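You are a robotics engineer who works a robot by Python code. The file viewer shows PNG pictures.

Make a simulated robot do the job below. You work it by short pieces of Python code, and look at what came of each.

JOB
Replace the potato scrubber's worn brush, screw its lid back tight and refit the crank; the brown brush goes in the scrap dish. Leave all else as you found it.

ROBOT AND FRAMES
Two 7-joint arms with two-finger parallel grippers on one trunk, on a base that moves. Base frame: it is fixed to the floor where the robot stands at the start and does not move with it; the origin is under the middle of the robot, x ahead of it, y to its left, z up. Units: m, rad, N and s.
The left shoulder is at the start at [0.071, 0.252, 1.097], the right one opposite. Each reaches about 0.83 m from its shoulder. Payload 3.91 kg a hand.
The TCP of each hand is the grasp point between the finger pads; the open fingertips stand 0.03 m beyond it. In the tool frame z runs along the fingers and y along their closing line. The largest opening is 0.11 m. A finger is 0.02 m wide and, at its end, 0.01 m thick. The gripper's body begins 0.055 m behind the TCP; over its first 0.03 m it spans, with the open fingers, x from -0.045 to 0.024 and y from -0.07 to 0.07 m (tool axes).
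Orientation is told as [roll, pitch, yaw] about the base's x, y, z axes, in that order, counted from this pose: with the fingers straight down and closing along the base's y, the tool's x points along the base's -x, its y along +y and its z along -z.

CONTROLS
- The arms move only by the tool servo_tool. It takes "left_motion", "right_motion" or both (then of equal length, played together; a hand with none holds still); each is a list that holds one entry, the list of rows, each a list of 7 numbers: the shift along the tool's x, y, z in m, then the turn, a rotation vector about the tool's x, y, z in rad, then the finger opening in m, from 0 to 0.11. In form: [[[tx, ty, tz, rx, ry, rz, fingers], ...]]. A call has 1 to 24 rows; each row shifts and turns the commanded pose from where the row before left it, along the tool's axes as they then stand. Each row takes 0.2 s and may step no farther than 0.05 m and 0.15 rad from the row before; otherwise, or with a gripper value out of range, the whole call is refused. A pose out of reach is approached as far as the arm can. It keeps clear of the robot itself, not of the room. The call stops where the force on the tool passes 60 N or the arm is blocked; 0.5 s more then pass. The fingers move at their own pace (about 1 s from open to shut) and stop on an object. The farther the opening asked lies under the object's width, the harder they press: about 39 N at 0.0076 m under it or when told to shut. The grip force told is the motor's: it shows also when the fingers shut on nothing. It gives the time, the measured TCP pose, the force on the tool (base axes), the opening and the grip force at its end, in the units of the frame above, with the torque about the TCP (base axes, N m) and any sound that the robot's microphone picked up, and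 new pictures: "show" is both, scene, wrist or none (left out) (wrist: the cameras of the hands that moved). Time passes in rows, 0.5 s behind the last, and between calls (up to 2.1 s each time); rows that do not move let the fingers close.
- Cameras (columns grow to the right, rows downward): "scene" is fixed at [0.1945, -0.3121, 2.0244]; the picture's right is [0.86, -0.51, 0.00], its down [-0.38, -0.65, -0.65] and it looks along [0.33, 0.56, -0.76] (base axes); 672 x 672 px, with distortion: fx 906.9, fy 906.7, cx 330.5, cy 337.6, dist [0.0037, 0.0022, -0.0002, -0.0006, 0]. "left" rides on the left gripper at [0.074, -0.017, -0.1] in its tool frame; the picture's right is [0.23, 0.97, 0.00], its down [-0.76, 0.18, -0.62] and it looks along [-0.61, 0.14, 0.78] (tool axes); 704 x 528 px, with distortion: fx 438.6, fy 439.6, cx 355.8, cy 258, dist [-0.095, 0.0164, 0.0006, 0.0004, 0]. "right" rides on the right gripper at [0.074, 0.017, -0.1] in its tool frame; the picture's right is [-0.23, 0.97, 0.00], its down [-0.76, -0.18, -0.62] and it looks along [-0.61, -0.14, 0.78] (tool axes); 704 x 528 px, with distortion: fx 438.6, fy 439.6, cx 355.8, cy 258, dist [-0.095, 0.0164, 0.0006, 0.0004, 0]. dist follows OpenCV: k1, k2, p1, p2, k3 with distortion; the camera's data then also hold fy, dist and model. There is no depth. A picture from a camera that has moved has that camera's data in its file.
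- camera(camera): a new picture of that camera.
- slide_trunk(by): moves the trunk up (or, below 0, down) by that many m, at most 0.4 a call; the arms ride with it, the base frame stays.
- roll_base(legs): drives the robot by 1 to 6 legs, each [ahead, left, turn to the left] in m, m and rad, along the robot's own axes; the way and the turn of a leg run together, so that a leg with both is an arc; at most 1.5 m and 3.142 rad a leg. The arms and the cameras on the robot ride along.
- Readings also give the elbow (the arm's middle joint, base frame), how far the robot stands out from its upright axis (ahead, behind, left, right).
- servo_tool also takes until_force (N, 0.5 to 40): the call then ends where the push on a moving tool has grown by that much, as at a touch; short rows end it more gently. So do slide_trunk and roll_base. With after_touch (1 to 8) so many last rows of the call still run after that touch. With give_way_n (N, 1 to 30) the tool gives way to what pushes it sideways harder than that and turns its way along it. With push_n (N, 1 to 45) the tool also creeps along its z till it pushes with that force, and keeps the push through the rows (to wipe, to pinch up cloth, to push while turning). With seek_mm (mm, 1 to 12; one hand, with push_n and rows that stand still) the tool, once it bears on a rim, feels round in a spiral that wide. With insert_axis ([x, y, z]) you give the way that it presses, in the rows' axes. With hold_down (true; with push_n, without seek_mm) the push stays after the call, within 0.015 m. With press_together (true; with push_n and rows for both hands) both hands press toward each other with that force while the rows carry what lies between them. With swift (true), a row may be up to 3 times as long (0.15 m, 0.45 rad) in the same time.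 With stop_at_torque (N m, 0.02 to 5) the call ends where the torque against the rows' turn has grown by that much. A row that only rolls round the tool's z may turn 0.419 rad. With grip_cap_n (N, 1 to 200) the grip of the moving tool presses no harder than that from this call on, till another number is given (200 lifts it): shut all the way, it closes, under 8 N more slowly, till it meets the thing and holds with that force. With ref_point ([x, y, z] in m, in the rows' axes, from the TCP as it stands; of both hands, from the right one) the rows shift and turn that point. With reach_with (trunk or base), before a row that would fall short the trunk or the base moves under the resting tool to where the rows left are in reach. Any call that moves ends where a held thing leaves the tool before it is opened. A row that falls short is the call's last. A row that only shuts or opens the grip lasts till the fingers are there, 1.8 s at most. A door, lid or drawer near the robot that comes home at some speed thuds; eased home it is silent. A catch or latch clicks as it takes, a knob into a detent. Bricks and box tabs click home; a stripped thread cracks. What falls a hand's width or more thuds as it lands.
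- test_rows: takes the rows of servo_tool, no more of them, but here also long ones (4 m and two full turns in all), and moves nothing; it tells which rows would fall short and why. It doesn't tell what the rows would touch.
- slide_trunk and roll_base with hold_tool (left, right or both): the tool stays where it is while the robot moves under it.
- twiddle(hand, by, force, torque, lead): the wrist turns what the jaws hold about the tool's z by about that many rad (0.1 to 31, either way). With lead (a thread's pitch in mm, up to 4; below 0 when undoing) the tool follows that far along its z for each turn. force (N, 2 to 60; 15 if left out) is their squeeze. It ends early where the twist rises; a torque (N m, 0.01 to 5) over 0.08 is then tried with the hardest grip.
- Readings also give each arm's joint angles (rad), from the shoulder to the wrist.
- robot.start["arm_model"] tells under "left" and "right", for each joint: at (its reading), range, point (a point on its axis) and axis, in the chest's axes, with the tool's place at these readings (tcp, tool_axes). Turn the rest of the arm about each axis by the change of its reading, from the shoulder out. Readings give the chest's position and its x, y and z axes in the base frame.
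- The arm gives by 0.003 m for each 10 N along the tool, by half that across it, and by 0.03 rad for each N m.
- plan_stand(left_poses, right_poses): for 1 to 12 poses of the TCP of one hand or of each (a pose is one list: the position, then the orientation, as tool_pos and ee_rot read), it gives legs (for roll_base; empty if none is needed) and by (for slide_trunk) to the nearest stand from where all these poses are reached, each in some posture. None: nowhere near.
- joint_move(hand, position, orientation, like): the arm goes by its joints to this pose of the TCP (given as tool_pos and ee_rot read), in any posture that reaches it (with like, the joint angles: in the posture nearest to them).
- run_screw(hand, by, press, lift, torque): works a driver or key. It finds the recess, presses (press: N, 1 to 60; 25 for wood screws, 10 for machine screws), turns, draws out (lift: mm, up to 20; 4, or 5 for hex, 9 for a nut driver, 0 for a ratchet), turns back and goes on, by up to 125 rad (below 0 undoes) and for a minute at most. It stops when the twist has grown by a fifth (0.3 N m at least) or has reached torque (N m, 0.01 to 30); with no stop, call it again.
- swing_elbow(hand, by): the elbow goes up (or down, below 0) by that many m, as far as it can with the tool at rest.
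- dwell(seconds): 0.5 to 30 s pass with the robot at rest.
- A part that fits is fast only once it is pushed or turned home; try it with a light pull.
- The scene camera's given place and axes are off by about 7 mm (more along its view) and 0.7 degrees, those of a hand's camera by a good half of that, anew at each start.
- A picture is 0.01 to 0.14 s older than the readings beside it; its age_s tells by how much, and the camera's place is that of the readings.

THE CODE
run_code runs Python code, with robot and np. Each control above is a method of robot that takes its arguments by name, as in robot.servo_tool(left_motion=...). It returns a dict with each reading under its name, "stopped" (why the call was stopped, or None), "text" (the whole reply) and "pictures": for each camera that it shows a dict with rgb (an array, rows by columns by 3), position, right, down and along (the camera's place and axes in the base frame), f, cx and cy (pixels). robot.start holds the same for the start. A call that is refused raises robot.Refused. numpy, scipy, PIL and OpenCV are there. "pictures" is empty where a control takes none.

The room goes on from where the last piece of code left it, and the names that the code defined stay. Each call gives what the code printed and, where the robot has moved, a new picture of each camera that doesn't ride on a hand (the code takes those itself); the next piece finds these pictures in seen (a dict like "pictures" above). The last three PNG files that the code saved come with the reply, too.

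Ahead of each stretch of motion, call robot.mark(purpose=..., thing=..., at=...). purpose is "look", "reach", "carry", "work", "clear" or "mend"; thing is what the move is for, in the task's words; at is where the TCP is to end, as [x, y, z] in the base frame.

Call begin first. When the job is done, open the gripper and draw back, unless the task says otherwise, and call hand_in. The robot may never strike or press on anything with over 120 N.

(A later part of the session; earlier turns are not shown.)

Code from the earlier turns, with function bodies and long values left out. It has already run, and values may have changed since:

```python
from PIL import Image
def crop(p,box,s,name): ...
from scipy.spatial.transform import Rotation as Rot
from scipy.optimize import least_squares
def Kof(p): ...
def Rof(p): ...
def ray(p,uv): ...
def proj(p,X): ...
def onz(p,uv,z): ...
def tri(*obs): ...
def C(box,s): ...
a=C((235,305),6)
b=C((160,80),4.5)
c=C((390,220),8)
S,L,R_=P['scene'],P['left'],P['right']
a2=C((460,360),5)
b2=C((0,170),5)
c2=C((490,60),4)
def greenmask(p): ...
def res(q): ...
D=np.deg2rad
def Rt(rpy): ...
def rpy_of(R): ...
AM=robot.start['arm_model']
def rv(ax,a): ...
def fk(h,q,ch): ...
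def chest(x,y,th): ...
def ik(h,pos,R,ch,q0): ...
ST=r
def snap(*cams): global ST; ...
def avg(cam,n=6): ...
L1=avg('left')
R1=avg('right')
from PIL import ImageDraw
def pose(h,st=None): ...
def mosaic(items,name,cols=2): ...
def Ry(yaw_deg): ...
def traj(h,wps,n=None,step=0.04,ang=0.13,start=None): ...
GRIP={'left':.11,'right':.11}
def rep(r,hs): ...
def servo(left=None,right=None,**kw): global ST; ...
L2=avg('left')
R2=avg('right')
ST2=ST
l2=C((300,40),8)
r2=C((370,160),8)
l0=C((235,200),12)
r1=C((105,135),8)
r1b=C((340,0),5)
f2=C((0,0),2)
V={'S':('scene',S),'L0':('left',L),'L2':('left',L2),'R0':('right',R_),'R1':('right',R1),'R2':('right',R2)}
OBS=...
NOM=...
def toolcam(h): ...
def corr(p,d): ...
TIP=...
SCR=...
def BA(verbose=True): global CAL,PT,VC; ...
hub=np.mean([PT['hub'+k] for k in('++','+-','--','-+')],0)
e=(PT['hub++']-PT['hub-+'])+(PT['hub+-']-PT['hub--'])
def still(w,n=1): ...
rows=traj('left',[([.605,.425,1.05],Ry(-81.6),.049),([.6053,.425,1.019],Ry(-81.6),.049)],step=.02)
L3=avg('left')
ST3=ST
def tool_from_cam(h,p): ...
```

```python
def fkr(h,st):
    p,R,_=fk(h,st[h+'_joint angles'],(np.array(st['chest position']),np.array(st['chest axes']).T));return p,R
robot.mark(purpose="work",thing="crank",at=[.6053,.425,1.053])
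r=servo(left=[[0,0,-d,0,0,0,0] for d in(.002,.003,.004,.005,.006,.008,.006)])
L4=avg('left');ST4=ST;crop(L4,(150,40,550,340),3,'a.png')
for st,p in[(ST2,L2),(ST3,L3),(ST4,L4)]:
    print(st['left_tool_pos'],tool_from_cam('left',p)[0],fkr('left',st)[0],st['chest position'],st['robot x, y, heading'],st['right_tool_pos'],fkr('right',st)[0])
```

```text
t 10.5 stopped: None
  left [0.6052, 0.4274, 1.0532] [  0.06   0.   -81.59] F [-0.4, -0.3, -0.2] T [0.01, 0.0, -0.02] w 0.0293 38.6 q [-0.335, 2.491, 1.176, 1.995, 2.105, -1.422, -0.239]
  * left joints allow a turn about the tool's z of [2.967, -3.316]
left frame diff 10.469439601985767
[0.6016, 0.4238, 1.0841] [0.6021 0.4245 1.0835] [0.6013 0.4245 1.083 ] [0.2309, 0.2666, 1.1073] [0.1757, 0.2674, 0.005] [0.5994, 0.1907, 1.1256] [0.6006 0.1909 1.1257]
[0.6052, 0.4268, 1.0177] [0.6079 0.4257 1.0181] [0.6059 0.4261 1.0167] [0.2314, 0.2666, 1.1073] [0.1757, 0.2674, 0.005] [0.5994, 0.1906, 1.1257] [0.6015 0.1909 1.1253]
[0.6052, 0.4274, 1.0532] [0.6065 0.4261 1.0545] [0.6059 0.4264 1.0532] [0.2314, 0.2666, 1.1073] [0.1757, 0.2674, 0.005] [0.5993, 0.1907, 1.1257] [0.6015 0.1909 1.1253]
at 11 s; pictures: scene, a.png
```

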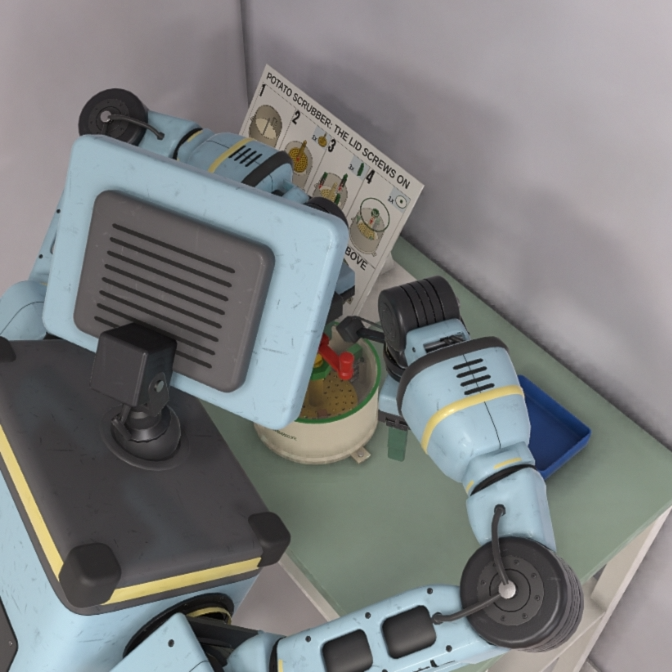

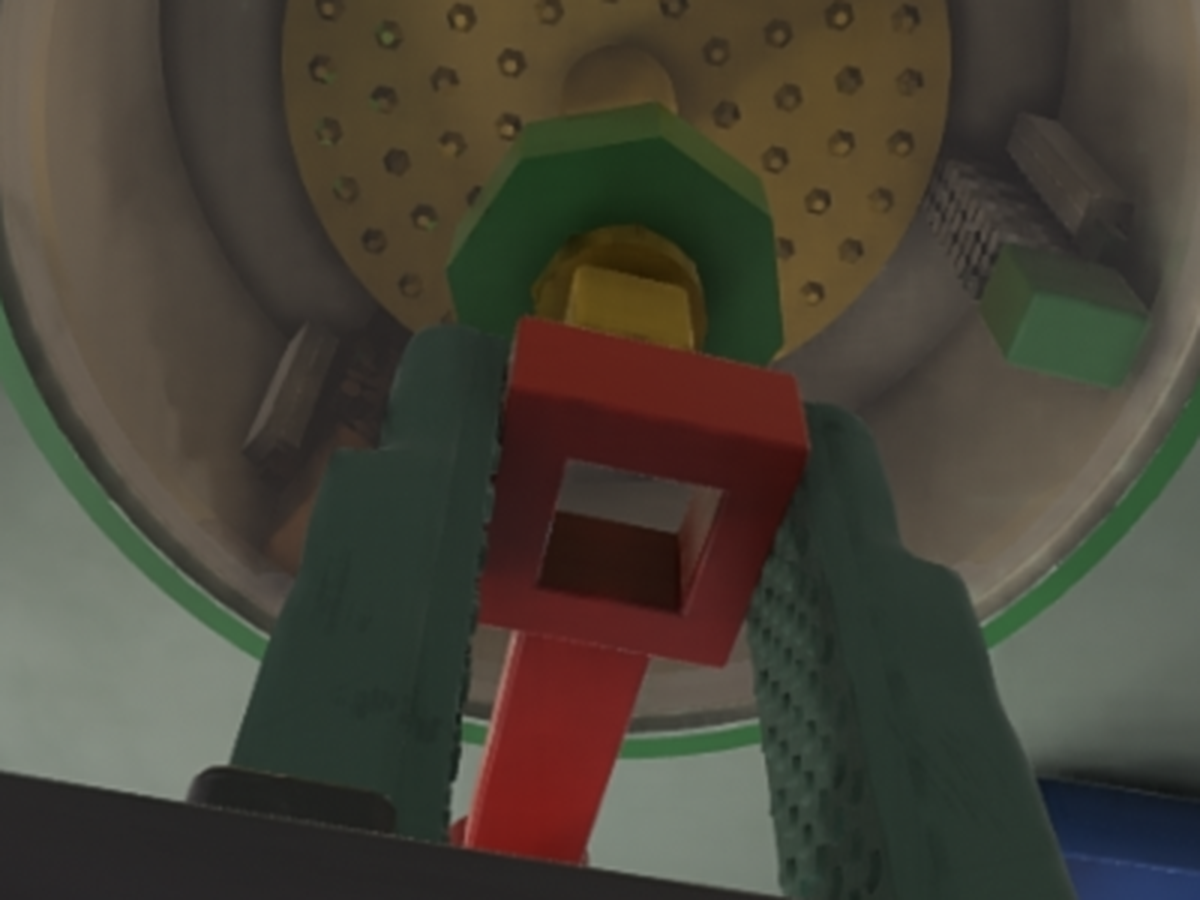

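```python
def camat(h,pos,R):
    p=toolcam(h);p['position']=np.array(pos)+R@NOM[h][0];p['right'],p['down'],p['along']=(R@NOM[h][1]).T;return corr(p,CAL[h])
CEN=np.array([.6053,.425])
def circ(c,r,z,n=72): t=np.linspace(0,2*np.pi,n);return np.c_[c[0]+r*np.cos(t),c[1]+r*np.sin(t),np.full(n,z)]
def overlay(p,curves,name,box=(0,0,704,528),s=2,rgb=None):
    im=Image.fromarray(p['rgb'] if rgb is None else rgb).crop(box);im=im.resize((int(im.width*s),int(im.height*s)),Image.BICUBIC);d=ImageDraw.Draw(im)
    for cv in curves:
        uv=(proj(p,cv)+.5-box[:2])*s-.5
        if len(uv)==1: d.ellipse([*(uv[0]-3),*(uv[0]+3)],outline=(255,0,255))
        else: d.line([tuple(u) for u in uv],fill=(255,0,255))
    im.save(name)
PARK=([.55,.665,1.10],Rt([0,D(-20),D(-62)]))
overlay(camat('left',*PARK),[circ(CEN,.098,.967),circ(CEN,.098,.86),circ(CEN,.024,.98),[[.572,.345,.88],[.572,.345,1.03]]],'a.png',s=1.5,rgb=L4['rgb'])
rl_=traj('left',[([.585,.55,1.09],Rt([0,D(-8),D(-74)]),0),(*PARK,0)],n=9)+still(0,3)
rr_=still(.07,3)+traj('right',[([.603,.35,1.105],Ry(-56),.07),([*CEN,1.065],Ry(-59.3),.066)],n=9)
print(robot.test_rows(left_motion=[rl_],right_motion=[rr_])['text'])
```

```text
right hand would fall short: row 11, 12 (row 11: the arm would meet the robot's body; short by 0.01 m and 0.0 rad; the last pose is in reach with the trunk moved by 0.15 m; with reach_with the robot looks for a place from which the rows are in reach)
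at 11 s; pictures: scene, a.png
```

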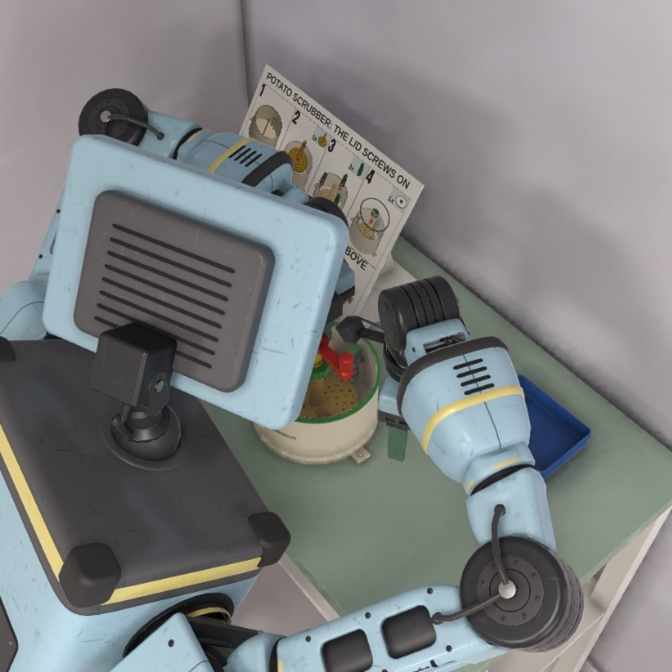

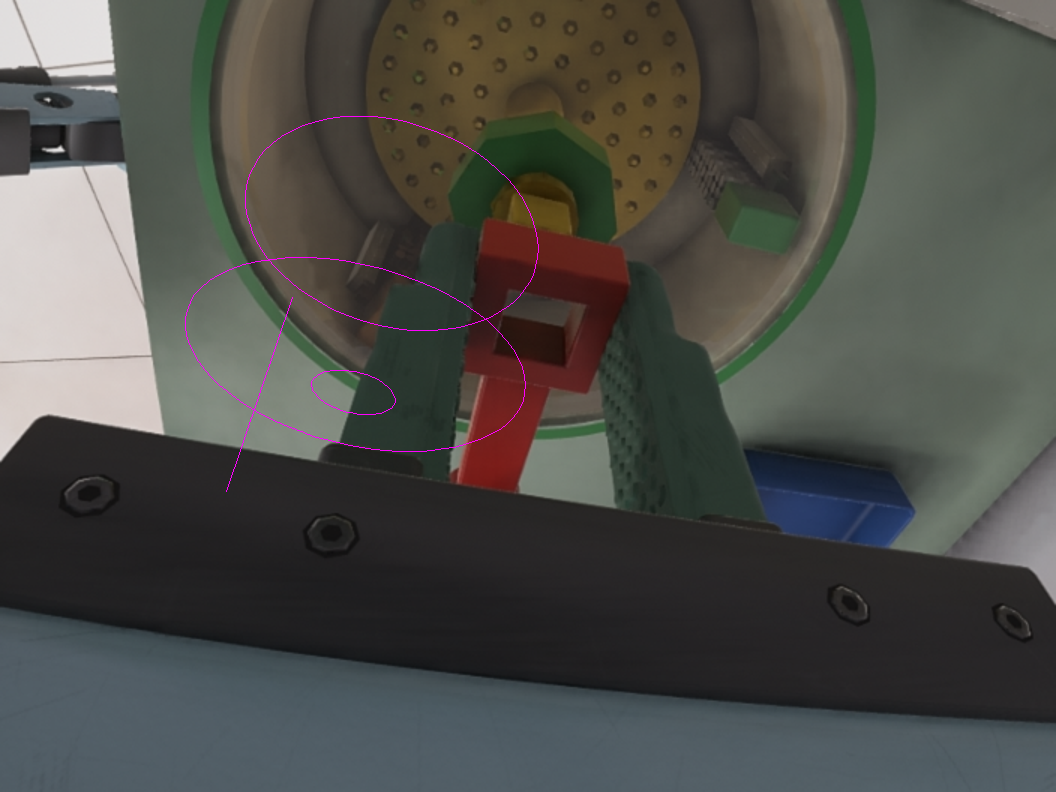

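```python
def tr(h,wps,**k):
    p,R=pose(h);rows=[]
    for w in wps:
        rows.append([float(x) for x in np.r_[R.T@(np.array(w[0])-p),Rot.from_matrix(R.T@w[1]).as_rotvec(),GRIP[h]]]);p,R=np.array(w[0]),w[1]
    return rows
def test(right=None,left=None):
    a={}
    if right:a['right_motion']=[tr('right',right)]
    if left:a['left_motion']=[tr('left',left+[left[-1]]*((len(right) if right else 0)-len(left)))]
    print(robot.test_rows(**a)['text'])
here=pose('right')
test(right=[here,([.603,.35,1.105],Ry(-56)),([*CEN,1.065],Ry(-59.3)),([*CEN,1.0],Ry(-59.3))],left=[PARK])
test(right=[here,([.603,.35,1.105],Ry(-14)),([*CEN,1.065],Ry(-14.3)),([*CEN,1.0],Ry(-14.3))],left=[PARK])
test(right=[here,([.603,.35,1.105],Ry(60)),([*CEN,1.065],Ry(75)),([*CEN,1.0],Ry(75))],left=[PARK])
test(right=[here,([.603,.35,1.105],Ry(-56)),([*CEN,1.065],Ry(-59.3)),([*CEN,1.0],Ry(-59.3))],left=[([.5,.8,1.15],Ry(-40))])
test(right=[here,([.603,.35,1.105],Ry(-56)),([.605,.405,1.065],Ry(-59.3)),([.605,.405,1.0],Ry(-59.3))],left=[PARK])
test(right=[here,([.603,.35,1.105],Ry(-56)),([.605,.39,1.065],Ry(-59.3)),([.605,.39,1.0],Ry(-59.3))],left=[PARK])
rp=[[*CEN,z,0,0,D(y)] for z in(1.0,1.07) for y in(-59,60,180)]
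lp=[[*CEN,z,0,0,D(-81.6)] for z in(1.015,1.06)]
print(robot.plan_stand(right_poses=rp)['text']);print(robot.plan_stand(right_poses=rp,left_poses=lp)['text'])
```

```text
right hand would fall short: row 3, 4 (row 3: the arm would meet the robot's body; short by 0.027 m and 0.017 rad; the last pose is in reach with the trunk moved by 0.15 m; with reach_with the robot looks for a place from which the rows are in reach)
right hand would fall short: row 3, 4 (row 3: the arm would meet the robot's body; short by 0.029 m and 0.0 rad; the last pose is in reach with the trunk moved by 0.15 m; with reach_with the robot looks for a place from which the rows are in reach)
right hand would fall short: row 3, 4 (row 3: the arm would meet the robot's body; short by 0.029 m and 0.087 rad; the last pose is in reach with the trunk moved by 0.15 m; with reach_with the robot looks for a place from which the rows are in reach)
right hand would fall short: row 3, 4 (row 3: the arm would meet the robot's body; short by 0.026 m and 0.017 rad; the last pose is in reach with the trunk moved by 0.15 m; with reach_with the robot looks for a place from which the rows are in reach)
every row is in reach
every row is in reach
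legs: [[0.075, 0.075, 0.0]]
by: 0.0
legs: [[0.075, 0.075, 0.0]]
by: 0.0
at 11 s; pictures: scene
```

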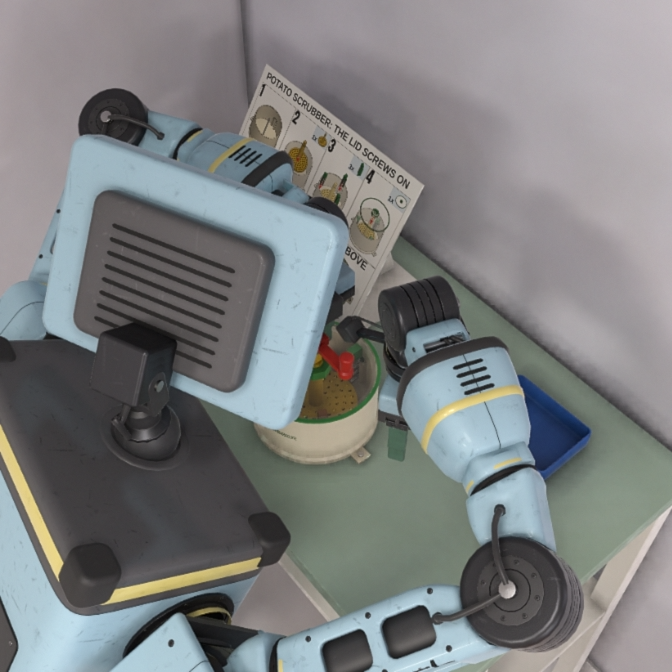

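```python
def ikq(h,pos,R,ch,q0,j,val):
    rg=np.array(AM[h]['range']);q0=np.clip(q0,rg[:,0]+.06,rg[:,1]-.06)
    def r(q):
        p,Rr,pts=fk(h,q,ch);return np.r_[(p-pos)*10,Rot.from_matrix(Rr@R.T).as_rotvec()*2,(q-q0)*.001,(pts[3][2]-val)*1]
    f=least_squares(r,q0,max_nfev=60);return f.x,np.linalg.norm(f.fun[:3])/10
for st in [(.1757,.2674,.007),(.20,.31,0),(.22,.32,0),(.25,.34,0),(.22,.30,0.05)]:
    ch=chest(*st);print(st)
    for z in(1.02,1.06):
        print(' L',[ikq('left',np.r_[CEN,z],Ry(-81.6),ch,ST['left_joint angles'],3,ez)[0][1].round(2) for ez in(1.1,1.15,1.2,1.25,1.3)],
              ' R',[ikq('right',np.r_[CEN,z],Ry(-59),ch,ST['right_joint angles'],3,ez)[0][[1,5,6]].round(2) for ez in(1.1,1.2,1.25)])
print(ST['left_elbow'],ST['right_elbow'])
```

```text
(0.1757, 0.2674, 0.007)
 L [np.float64(2.47), np.float64(2.43), np.float64(2.43), np.float64(2.47), np.float64(2.56)]  R [array([-0.3 , -1.95,  2.55]), array([-0.24, -1.57,  2.51]), array([-0.27, -1.38,  2.41])]
 L [np.float64(2.54), np.float64(2.46), np.float64(2.44), np.float64(2.46), np.float64(2.53)]  R [array([-0.38, -2.11,  2.51]), array([-0.25, -1.71,  2.51]), array([-0.25, -1.52,  2.42])]
(0.2, 0.31, 0)
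 L [np.float64(2.58), np.float64(2.53), np.float64(2.52), np.float64(2.55), np.float64(2.62)]  R [array([-0.16, -1.94,  2.68]), array([-0.1 , -1.57,  2.63]), array([-0.11, -1.39,  2.55])]
 L [np.float64(2.65), np.float64(2.57), np.float64(2.53), np.float64(2.54), np.float64(2.59)]  R [array([-0.23, -2.09,  2.67]), array([-0.11, -1.71,  2.63]), array([-0.1 , -1.52,  2.55])]
(0.22, 0.32, 0)
 L [np.float64(2.61), np.float64(2.56), np.float64(2.54), np.float64(2.57), np.float64(2.63)]  R [array([-0.13, -1.94,  2.76]), array([-0.07, -1.57,  2.7 ]), array([-0.08, -1.39,  2.63])]
 L [np.float64(2.68), np.float64(2.6), np.float64(2.56), np.float64(2.56), np.float64(2.6)]  R [array([-0.2 , -2.09,  2.75]), array([-0.08, -1.7 ,  2.7 ]), array([-0.07, -1.52,  2.63])]
(0.25, 0.34, 0)
 L [np.float64(2.68), np.float64(2.63), np.float64(2.6), np.float64(2.61), np.float64(2.67)]  R [array([-0.09, -1.93,  2.88]), array([-0.01, -1.57,  2.81]), array([-0.01, -1.4 ,  2.73])]
 L [np.float64(2.75), np.float64(2.67), np.float64(2.62), np.float64(2.6), np.float64(2.63)]  R [array([-0.15, -2.08,  2.88]), array([-0.03, -1.7 ,  2.81]), array([-0.01, -1.53,  2.73])]
(0.22, 0.3, 0.05)
 L [np.float64(2.61), np.float64(2.56), np.float64(2.54), np.float64(2.57), np.float64(2.63)]  R [array([-0.14, -1.94,  2.79]), array([-0.07, -1.57,  2.73]), array([-0.08, -1.39,  2.66])]
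 L [np.float64(2.68), np.float64(2.6), np.float64(2.56), np.float64(2.56), np.float64(2.6)]  R [array([-0.2 , -2.09,  2.78]), array([-0.08, -1.7 ,  2.73]), array([-0.07, -1.52,  2.66])]
[0.4627, 0.6991, 1.2753] [0.5197, -0.1017, 1.2559]
at 11 s; pictures: none, as the robot has not moved
```

```python
robot.mark(purpose="reach",thing="lid",at=[.62,.228,1.125])
r=robot.roll_base(legs=[[0.02,0.037,0.0]]);ST=r;rep(r,['left','right']);print(r['robot x, y, heading'])
PARK=([.55,.665,1.10],Rt([0,D(-28),D(-54)]))
overlay(camat('left',*PARK),[circ(CEN,.098,.967),circ(CEN,.098,.86),circ(CEN,.024,.98),[[.572,.345,.88],[.572,.345,1.03]]],'a.png',s=1.5,rgb=L4['rgb'])
rl_=traj('left',[([.595,.56,1.085],Rt([0,D(-12),D(-70)]),0),(*PARK,0)],n=8)+still(0,2)
rr_=still(.07,2)+traj('right',[([.608,.35,1.105],Ry(-56),.07),([*CEN,1.06],Ry(-59.3),.062)],n=8)
print(robot.test_rows(left_motion=[rl_],right_motion=[rr_])['text'])
L5=avg('left');ST5=ST;crop(L5,(100,0,550,340),3,'b.png')
```

```text
t 11.9 stopped: None
  left [0.6251, 0.4636, 1.0525] [ -0.06   0.   -81.59] F [0.1, 0.8, -0.7] T [0.0, 0.0, -0.01] w 0.0293 38.3 q [-0.337, 2.491, 1.175, 1.997, 2.105, -1.422, -0.239]
  right [0.6193, 0.2278, 1.1248] [ -0.11  -0.17 -50.13] F [-0.1, -0.4, 0.4] T [-0.03, -0.04, 0.03] w 0.069 0.1 q [2.618, 0.45, -1.534, 1.785, 2.091, -1.723, 2.265]
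[0.1968, 0.3069, 0.01]
every row is in reach
left frame diff 1.2412611555899908
at 12 s; pictures: scene, a.png, b.png
```

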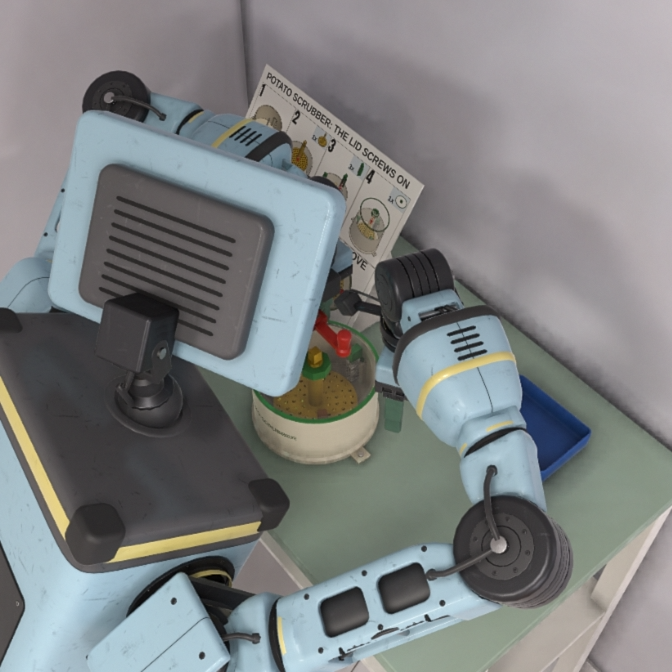

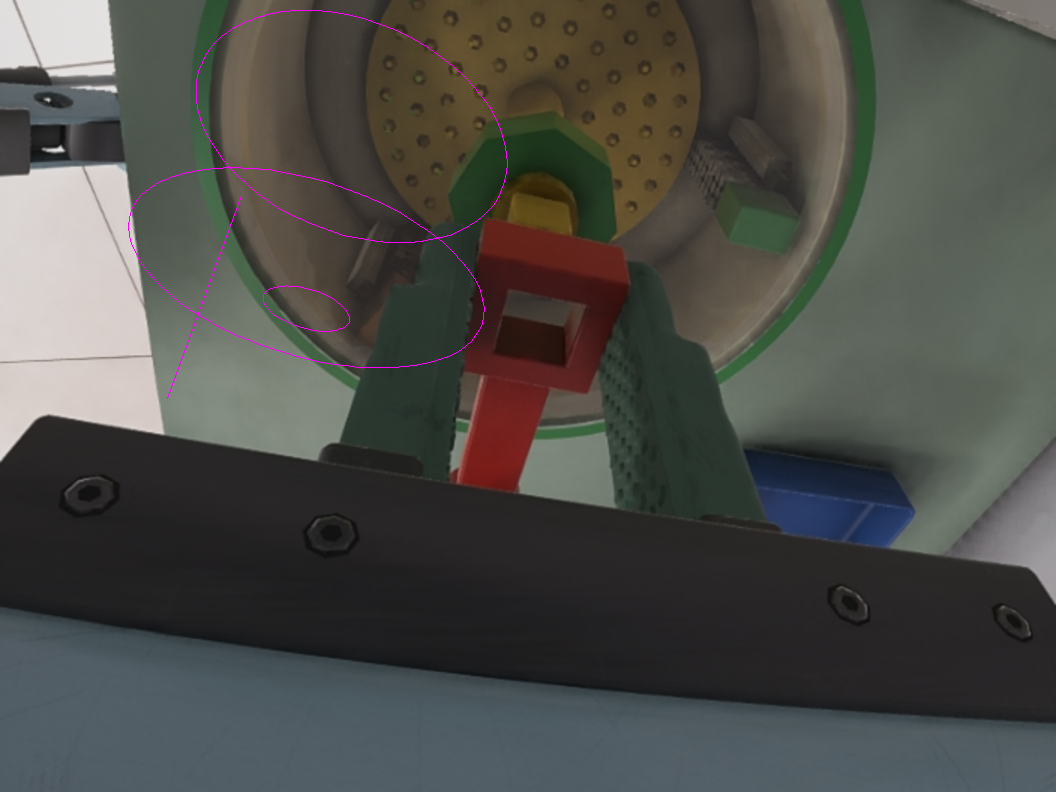

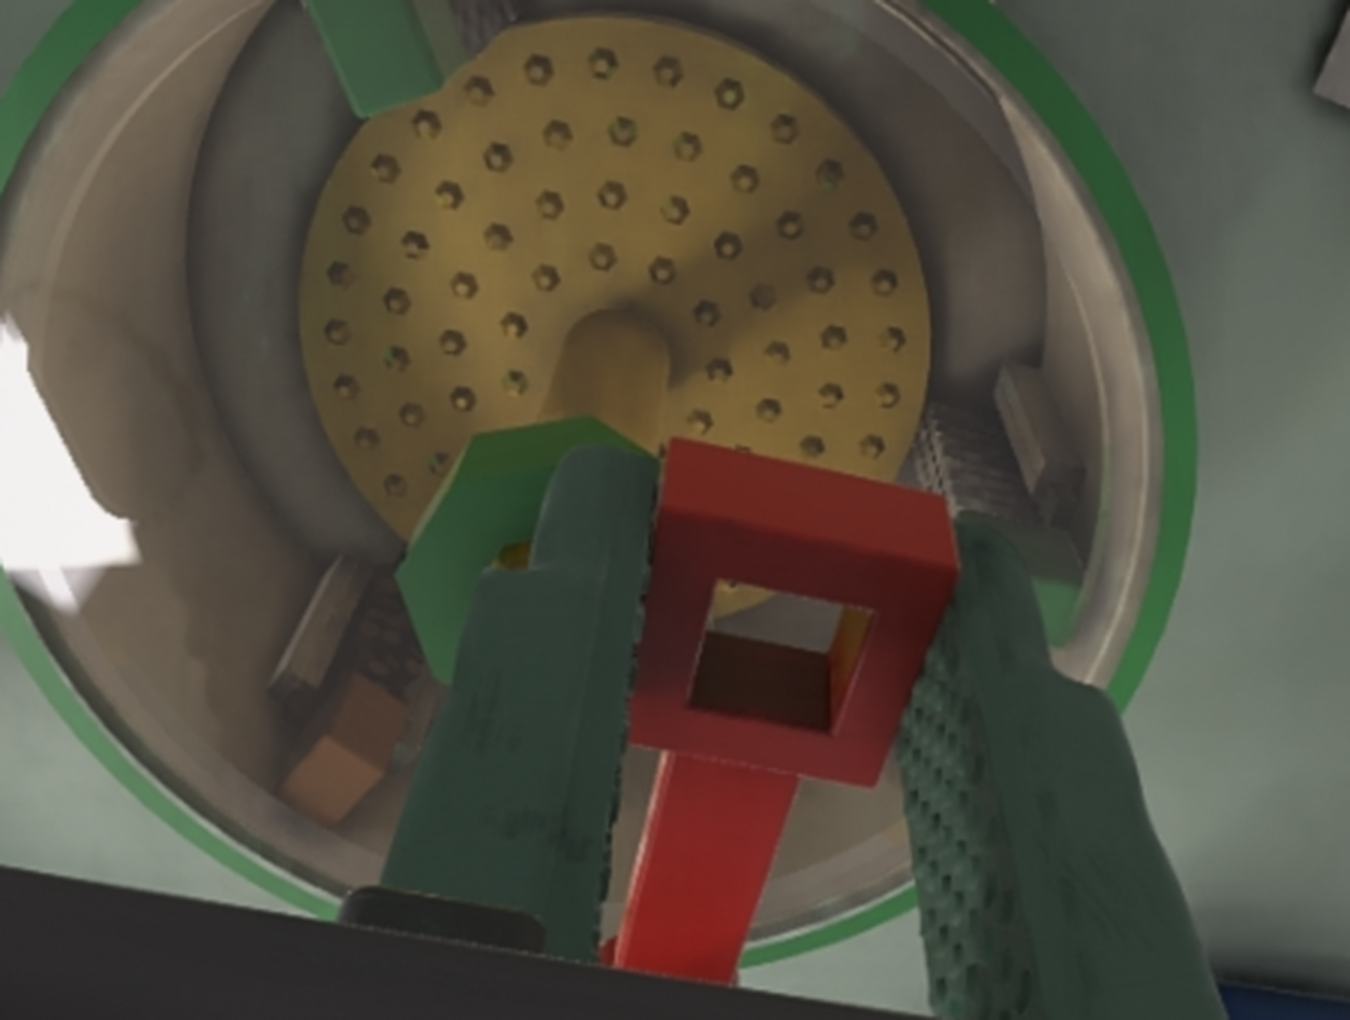

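```python
robot.mark(purpose="reach",thing="lid",at=[*CEN,1.06])
r=servo(left=rl_,right=rr_)
L6=avg('left');R6=avg('right');ST6=ST
crop(L6,(50,0,400,300),3.5,'a.png');crop(R6,(100,0,600,320),2.8,'b.png')
def poses(h,st,p): print(h,np.array(st[h+'_tool_pos']),tool_from_cam(h,p)[0],fkr(h,st)[0])
poses('right',ST6,R6)
```

```text
t 14.8 stopped: stopped in row 9 (left hand): the arm was blocked (forearm on something outside); the commanded pose is now the measured one
  left [0.5588, 0.6478, 1.1006] [  0.29 -25.84 -55.75] F [-0.3, -0.2, -0.5] T [0.0, 0.06, 0.02] w 0.0293 39.3 q [-0.023, 1.611, 1.155, 2.215, 2.08, -1.578, -0.185]
  right [0.6116, 0.3613, 1.0986] [ -0.11  -0.17 -56.44] F [0.5, -0.3, 0.6] T [0.06, -0.03, -0.02] w 0.0635 0.0 q [2.597, 0.061, -1.56, 1.536, 2.072, -1.634, 2.485]
  * left joints allow a turn about the tool's z of [2.793, -3.142]
  * right joints allow a turn about the tool's z of [0.698, -5.585]
  * the left forearm leant on something, up to 67 N 
  * hardest press of base, trunk or arm so far 65 N
  * stops so far 1
  * stopped in row 9 (left hand) the arm was blocked (forearm on something outside); the commanded pose is now the measured one
left frame diff 8.67231440828742
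right frame diff 6.362895646808999
right [0.6116 0.3613 1.0986] [0.6101 0.3608 1.0991] [0.6112 0.3613 1.1001]
at 15 s; hardest press of base, trunk or arm so far: 65 N; pictures: scene, a.png, b.png
```

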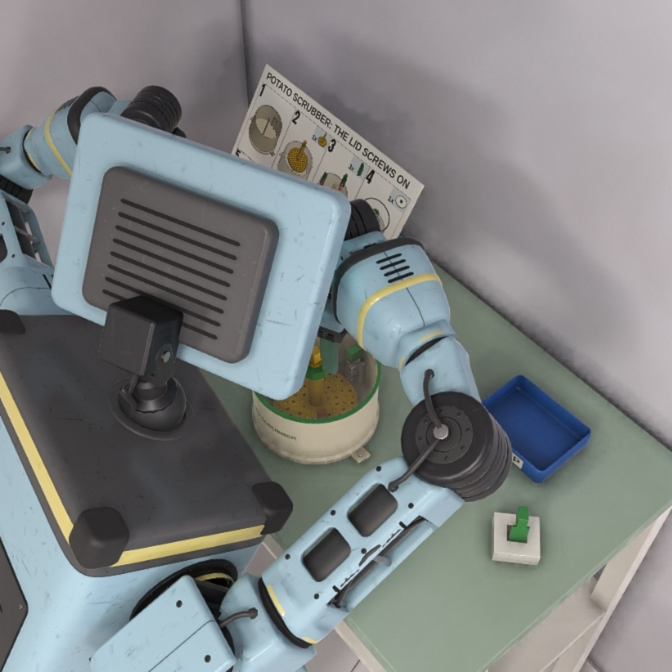

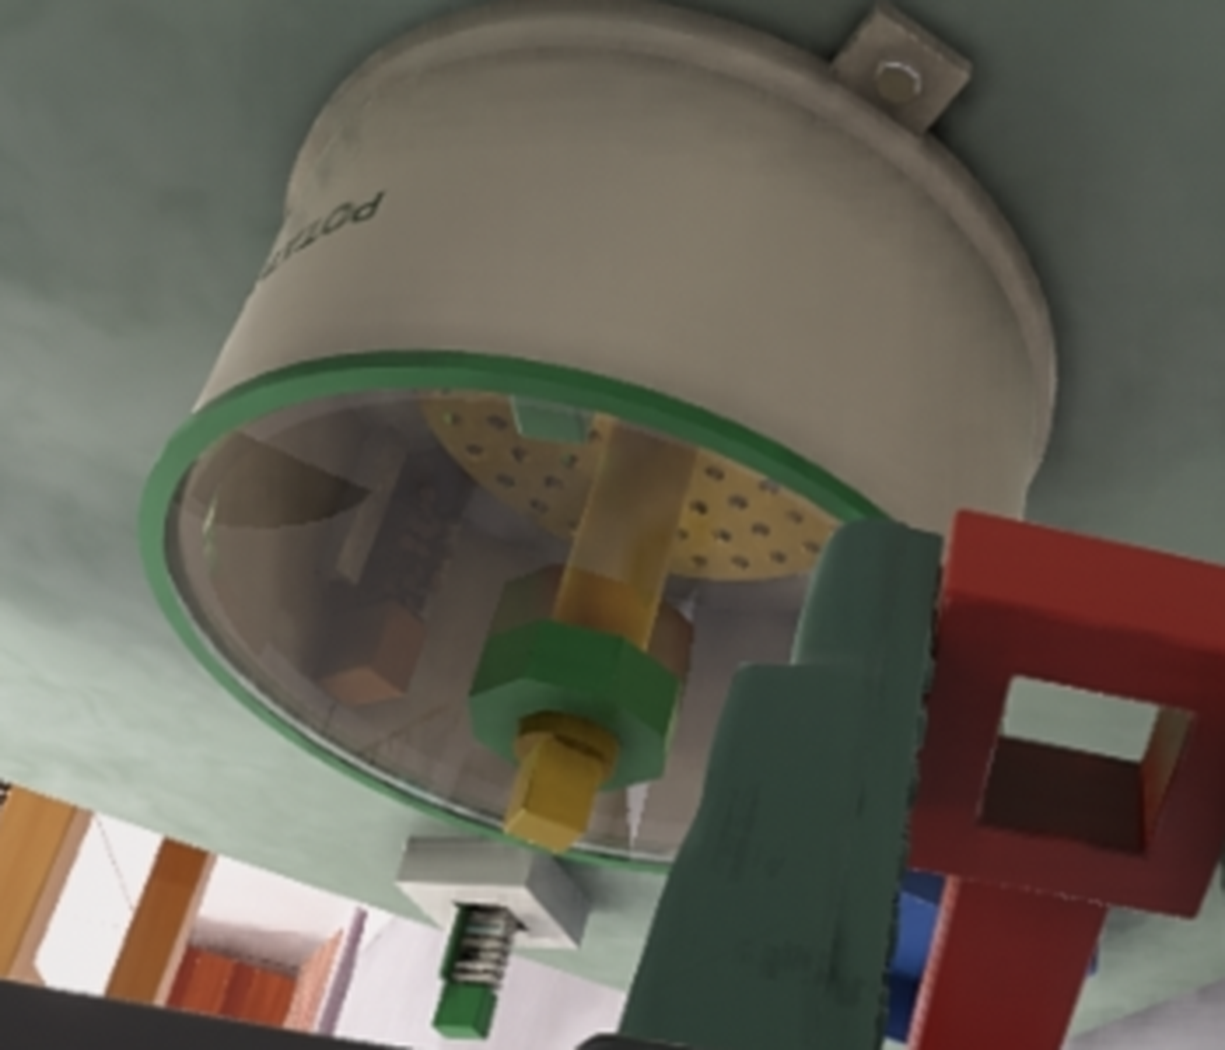

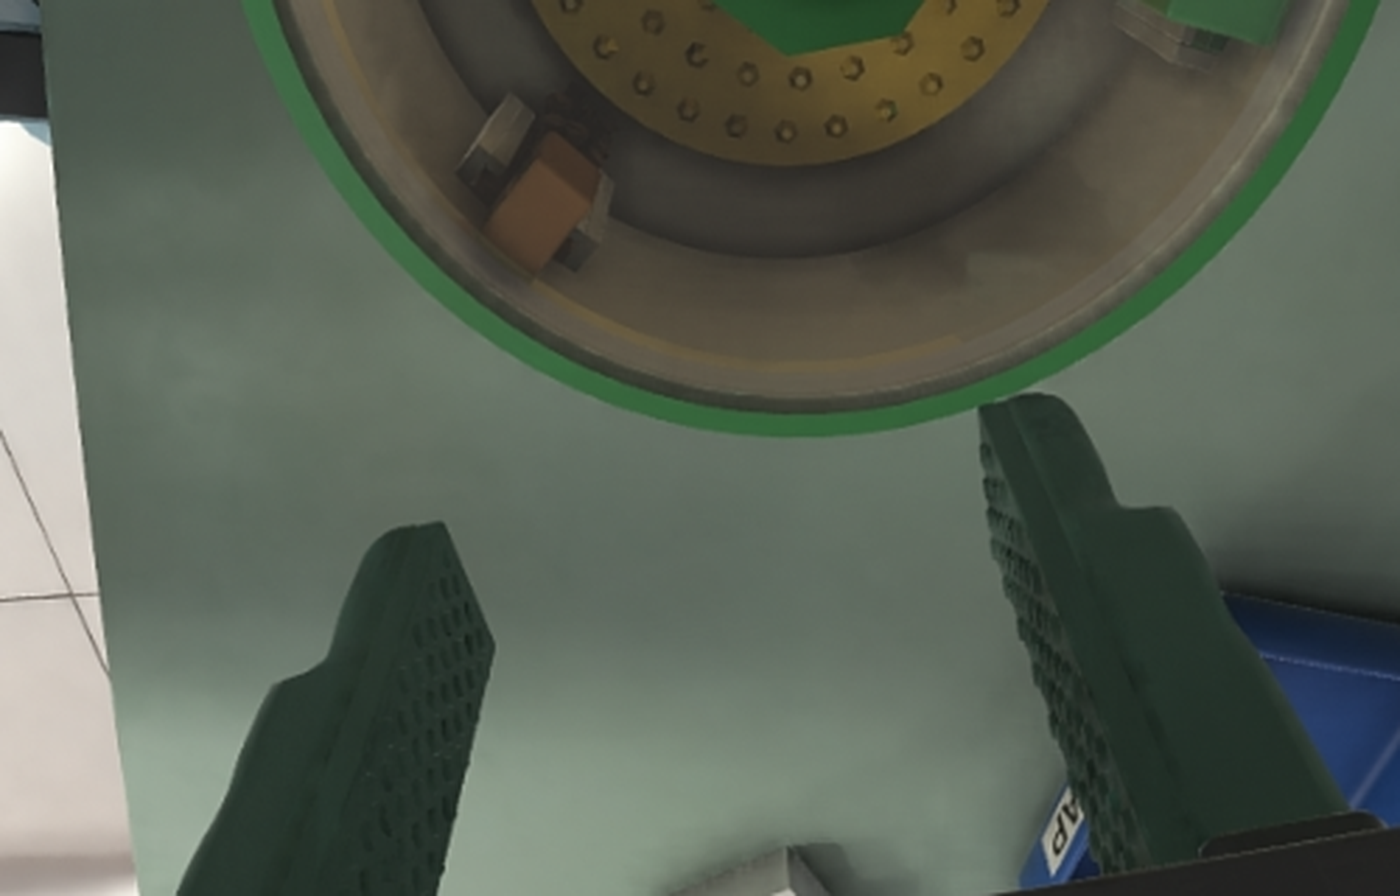

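```python
print(ST['text'])
Sc=corr(S,CAL['scene'])
print('table left edge',onz(Sc,(54,273),.859),onz(Sc,(211,197),.859))
L1c=corr(L1,CAL['left'])
print(onz(L1c,(597,0),.859),onz(L1c,(528,190),.859))
# room corner: vertical line in scene and in L1
print(ray(Sc,(241,10)),ray(Sc,(248,100)),ray(L1c,(530,195)))
ch=(np.array(ST['chest position']),np.array(ST['chest axes']).T)
print(np.array(fk('left',ST['left_joint angles'],ch)[2]))
for ez in(1.1,1.15,1.2,1.25,1.3,1.35):
    q,e=ikq('left',*pose('left'),ch,ST['left_joint angles'],3,ez);print(ez,q.round(2),fk('left',q,ch)[2][3])
crop(L1,(400,0,704,400),3,'a.png');crop(seen['scene'],(0,0,300,330),4,'b.png')
```

```text
time: 14.8
left_tool_pos: [0.5588, 0.6478, 1.1006]
left_ee_rot: [0.005, -0.451, -0.973]
left_contact_force: [-0.3, -0.2, -0.5]
left_torque: [0.0, 0.06, 0.02]
left_gripper_width: 0.0293
left_grasp_force: 39.3
left_joint angles: [-0.023, 1.611, 1.155, 2.215, 2.08, -1.578, -0.185]
left_elbow: [0.294, 0.8881, 1.1273]
right_tool_pos: [0.6116, 0.3613, 1.0986]
right_ee_rot: [-0.002, -0.003, -0.985]
right_contact_force: [0.5, -0.3, 0.6]
right_torque: [0.06, -0.03, -0.02]
right_gripper_width: 0.0635
right_grasp_force: 0.0
right_joint angles: [2.597, 0.061, -1.56, 1.536, 2.072, -1.634, 2.485]
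right_elbow: [0.5612, 0.0633, 1.2576]
left joints allow a turn about the tool's z of: [2.793, -3.142]
right joints allow a turn about the tool's z of: [0.698, -5.585]
the left forearm leant on something, up to 67 N
trunk travel left (down, up): [-0.362, 0.152]
robot x, y, heading: [0.1971, 0.307, 0.008]
stands out: [0.476, 0.302, 0.648, 0.32]
chest position: [0.2517, 0.2994, 1.1073]
chest axes: [[0.8659, 0.0086, -0.5002], [-0.0077, 1.0, 0.004], [0.5002, 0.0004, 0.8659]]
hardest press of base, trunk or arm so far: 65 N
stops so far: 1
stopped in row 9 (left hand): the arm was blocked (forearm on something outside); the commanded pose is now the measured one
table left edge [0.3522 0.9336 0.859 ] [0.688  0.9772 0.859 ]
[0.5113 0.9559 0.859 ] [0.7214 0.9844 0.859 ]
(array([ 0.1908, -0.3185,  2.0306]), array([ 0.3633,  0.7918, -0.491 ])) (array([ 0.1908, -0.3185,  2.0306]), array([ 0.343 ,  0.7486, -0.5674])) (array([0.5177, 0.7152, 1.3244]), array([ 0.3615,  0.4743, -0.8027]))
[[0.2676 0.4816 1.098 ]
 [0.2671 0.5516 1.0983]
 [0.2684 0.6513 1.1022]
 [0.2961 0.8831 1.1282]
 [0.3749 0.8449 1.182 ]
 [0.5103 0.7141 1.2725]
 [0.524  0.6946 1.2229]]
1.1 [-1.62  1.67  2.81  2.21  2.03 -1.68 -0.14] [0.316  0.8821 1.1   ]
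1.15 [ 0.78  1.68  0.3   2.21  2.12 -1.5  -0.24] [0.2811 0.8814 1.15  ]
1.2 [ 0.93  1.86  0.04  2.21  2.22 -1.33 -0.35] [0.2535 0.8696 1.2   ]
1.25 [ 0.93  2.05 -0.07  2.21  2.35 -1.18 -0.49] [0.233  0.8474 1.25  ]
1.3 [ 0.89  2.24 -0.15  2.21  2.51 -1.04 -0.66] [0.2201 0.8138 1.3   ]
1.35 [ 0.83  2.46 -0.24  2.21  2.75 -0.93 -0.91] [0.217  0.7656 1.35  ]
at 15 s; hardest press of base, trunk or arm so far: 65 N; pictures: a.png, b.png
```

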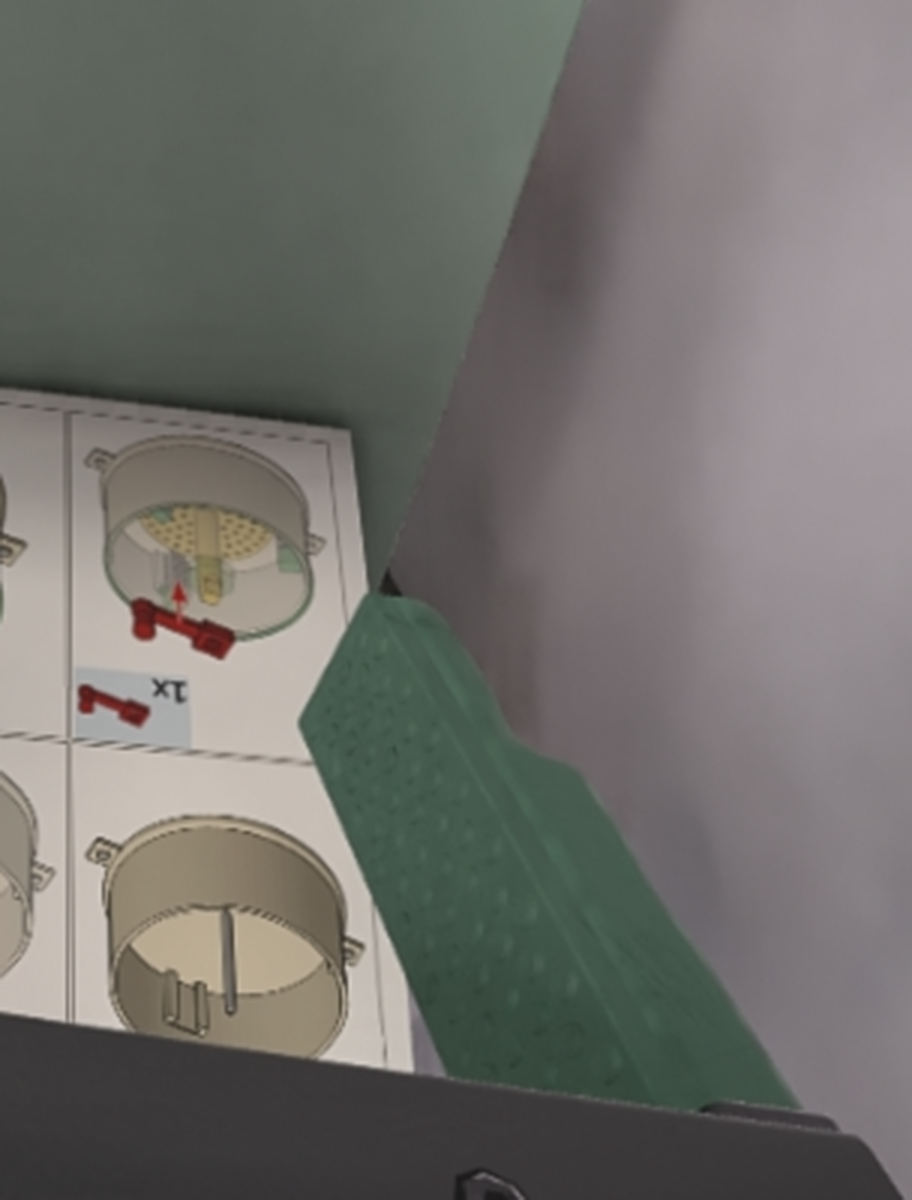

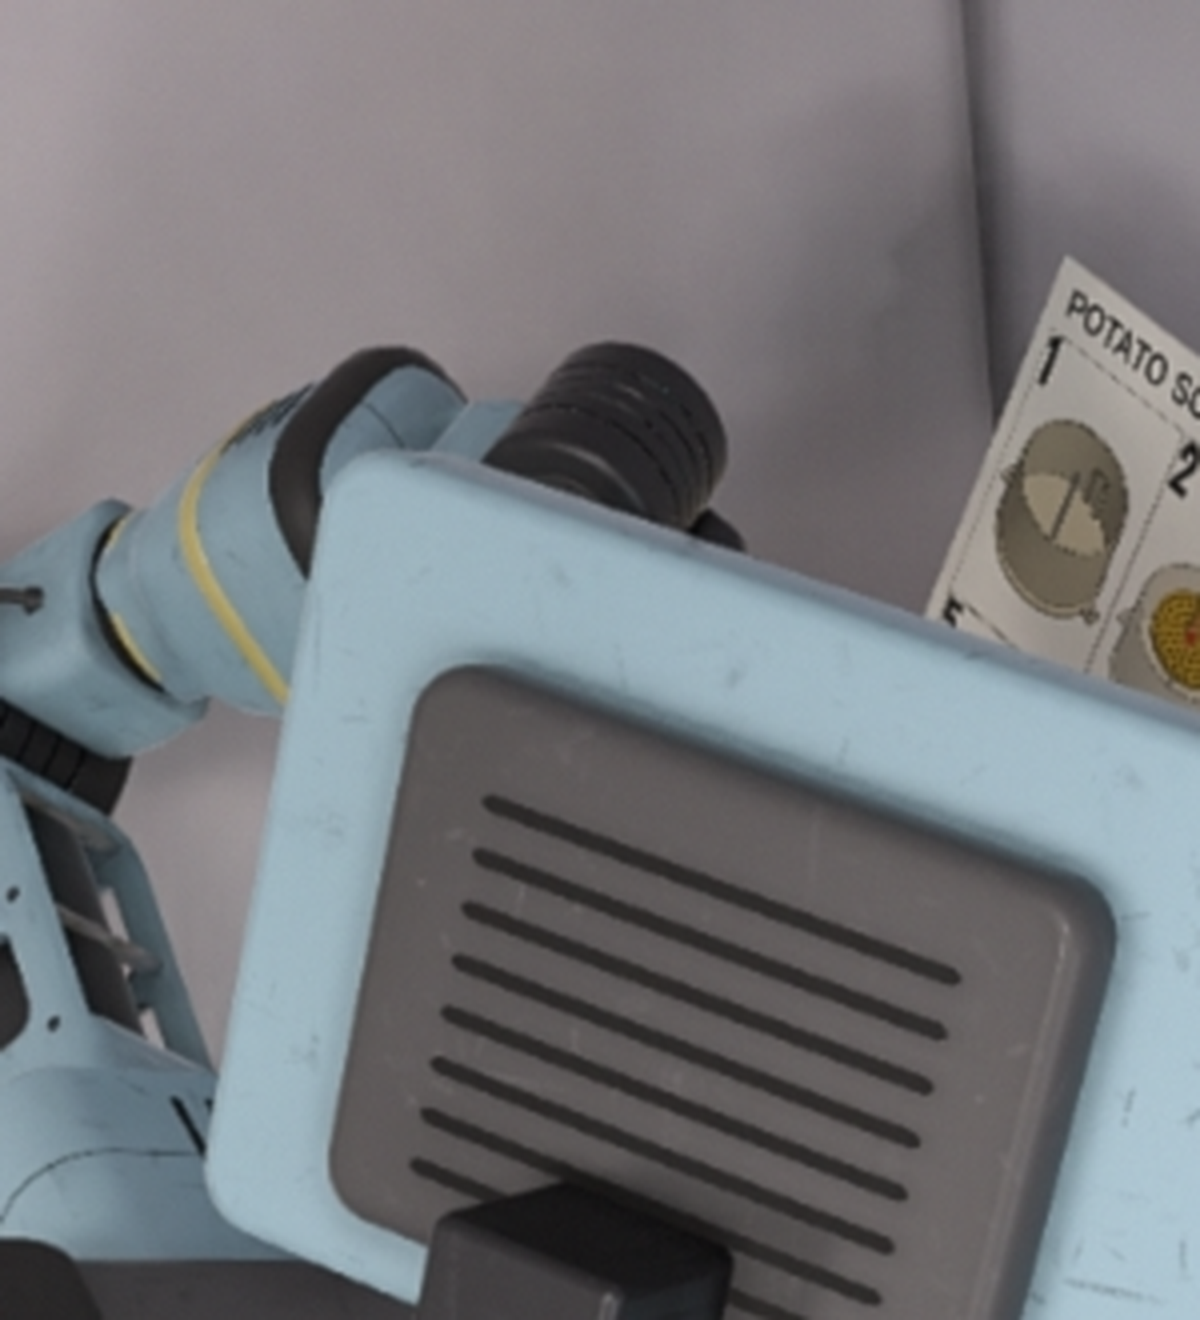

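```python
robot.mark(purpose="mend",thing="left elbow, away from the wall",at=list(ST['left_tool_pos']))
r=robot.swing_elbow(hand='left',by=0.15);ST=r;print(r['text'])
```

```text
time: 17.2
left_tool_pos: [0.5587, 0.6477, 1.1005]
left_ee_rot: [0.005, -0.451, -0.973]
left_contact_force: [0.4, 0.2, -1.2]
left_torque: [-0.02, 0.0, 0.05]
left_gripper_width: 0.0293
left_grasp_force: 39.2
left_joint angles: [-0.024, 1.611, 1.155, 2.215, 2.08, -1.578, -0.185]
left_elbow: [0.294, 0.8881, 1.1273]
right_tool_pos: [0.6115, 0.361, 1.0986]
right_ee_rot: [-0.004, -0.003, -0.985]
right_contact_force: [-0.4, -0.4, 0.0]
right_torque: [0.02, 0.01, 0.01]
right_gripper_width: 0.0635
right_grasp_force: 0.1
right_joint angles: [2.597, 0.061, -1.56, 1.536, 2.072, -1.634, 2.484]
right_elbow: [0.5612, 0.0633, 1.2576]
the left forearm leant on something, up to 49 N
trunk travel left (down, up): [-0.362, 0.152]
robot x, y, heading: [0.1972, 0.3069, 0.008]
stands out: [0.475, 0.303, 0.648, 0.32]
chest position: [0.2515, 0.2994, 1.1074]
chest axes: [[0.866, 0.0084, -0.5], [-0.0074, 1.0, 0.0039], [0.5, 0.0003, 0.866]]
hardest press of base, trunk or arm so far: 65 N
stops so far: 1
at 17 s; hardest press of base, trunk or arm so far: 65 N; pictures: scene
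```

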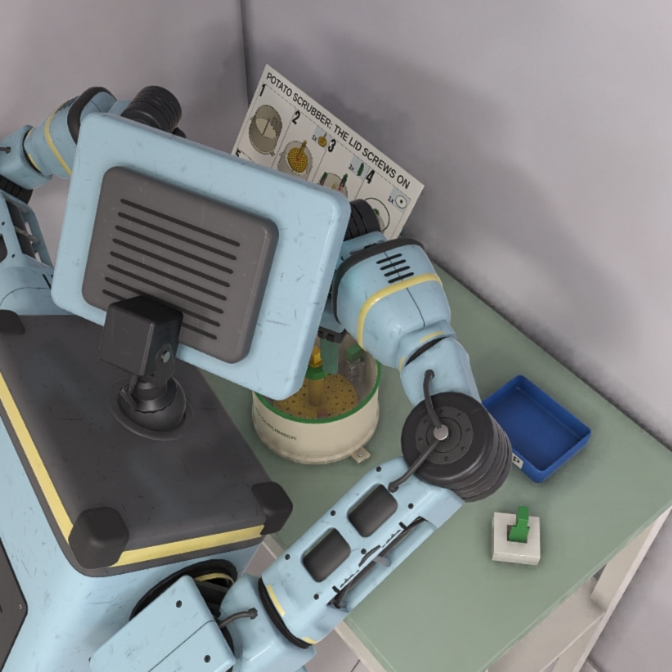

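```python
def simq(h,rows,st=None,ch=None):
    st=st or ST;ch=ch or (np.array(st['chest position']),np.array(st['chest axes']).T);q=np.array(st[h+'_joint angles']);p,R,pts=fk(h,q,ch);out=[]
    for row in rows:
        for k in range(4):
            p=p+R@np.array(row[:3])/4;R=R@Rot.from_rotvec(np.array(row[3:6])/4).as_matrix()
            for it in range(3):
                p1,R1_,_=fk(h,q,ch);J=np.zeros((6,7))
                for j in range(7):
                    dq=q.copy();dq[j]+=1e-5;p2,R2_,_=fk(h,dq,ch);J[:,j]=np.r_[p2-p1,Rot.from_matrix(R2_@R1_.T).as_rotvec()]/1e-5
                q=q+np.linalg.pinv(J)@np.r_[p-p1,Rot.from_matrix(R@R1_.T).as_rotvec()]
        out.append((q.copy(),fk(h,q,ch)[2][3]))
    return out
wallgap=lambda e:(0.13*(e[0]-.296)-.9915*(e[1]-.883))
print('check on the last move');[print(q.round(2),e,round(wallgap(e),3)) for q,e in simq('left',rl_[:8],ST5)]
for tgt in [([.63,.645,1.115],Rt([0,D(-22),D(-68)])),([.64,.64,1.14],Rt([0,D(-20),D(-70)])),([.62,.635,1.16],Rt([0,D(-17),D(-66)]))]:
    rows=traj('left',[(*tgt,0)],n=5);print(robot.test_rows(left_motion=[rows])['text']);[print(q.round(2),e,round(wallgap(e),3)) for q,e in simq('left',rows)]
# card top
for uv,b0 in[((267,66),(.672,.951)),((424,185),(.745,.545))]:
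    print([onz(Sc,uv,z).round(3) for z in(1.05,1.1,1.15)])
```

```text
check on the last move
[-0.32  2.42  1.17  2.03  2.11 -1.42 -0.23] [0.4723 0.7559 1.2695] 0.149
[-0.28  2.29  1.17  2.08  2.11 -1.43 -0.23] [0.4443 0.7896 1.2578] 0.112
[-0.23  2.16  1.17  2.12  2.12 -1.45 -0.22] [0.4148 0.8194 1.2409] 0.079
[-0.19  2.02  1.16  2.16  2.12 -1.47 -0.22] [0.3841 0.8449 1.2184] 0.049
[-0.15  1.88  1.17  2.2   2.1  -1.49 -0.2 ] [0.3514 0.8662 1.1896] 0.024
[-0.11  1.73  1.18  2.22  2.09 -1.53 -0.19] [0.3201 0.8809 1.1564] 0.005
[-0.07  1.59  1.2   2.24  2.07 -1.58 -0.19] [0.2911 0.8887 1.1202] -0.006
[-0.06  1.52  1.22  2.24  2.07 -1.6  -0.18] [0.2779 0.8902 1.1017] -0.009
every row is in reach
[-0.04  1.64  1.15  2.18  2.09 -1.57 -0.23] [0.3026 0.8816 1.137 ] 0.002
[-0.06  1.71  1.13  2.11  2.1  -1.55 -0.31] [0.3162 0.8773 1.1541] 0.008
[-0.09  1.78  1.12  2.03  2.12 -1.54 -0.39] [0.3306 0.8717 1.1701] 0.016
[-0.13  1.85  1.11  1.96  2.14 -1.54 -0.47] [0.3458 0.8646 1.1847] 0.025
[-0.14  1.88  1.11  1.92  2.15 -1.54 -0.52] [0.3535 0.8606 1.1914] 0.03
every row is in reach
[-0.04  1.66  1.15  2.17  2.09 -1.57 -0.23] [0.3047 0.8809 1.1407] 0.003
[-0.06  1.75  1.14  2.08  2.12 -1.56 -0.32] [0.3225 0.8744 1.1642] 0.012
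[-0.09  1.84  1.13  1.98  2.15 -1.56 -0.41] [0.3408 0.8656 1.1855] 0.023
[-0.12  1.93  1.13  1.88  2.18 -1.58 -0.5 ] [0.3597 0.8546 1.2044] 0.036
[-0.14  1.97  1.13  1.83  2.19 -1.59 -0.55] [0.3693 0.8483 1.2129] 0.044
every row is in reach
[-0.03  1.66  1.15  2.18  2.1  -1.58 -0.21] [0.3048 0.8807 1.1418] 0.003
[-0.04  1.76  1.15  2.09  2.13 -1.59 -0.26] [0.3221 0.8738 1.1675] 0.013
[-0.06  1.85  1.15  2.    2.16 -1.61 -0.32] [0.3391 0.8644 1.191 ] 0.024
[-0.07  1.94  1.16  1.91  2.18 -1.64 -0.38] [0.3559 0.8528 1.2122] 0.038
[-0.08  1.98  1.16  1.86  2.2  -1.66 -0.42] [0.3643 0.8464 1.222 ] 0.045
[array([0.866, 1.055, 1.05 ]), array([0.831, 0.985, 1.1  ]), array([0.797, 0.915, 1.15 ])]
[array([0.925, 0.612, 1.05 ]), array([0.887, 0.565, 1.1  ]), array([0.85 , 0.517, 1.15 ])]
at 17 s; hardest press of base, trunk or arm so far: 65 N; pictures: scene
```

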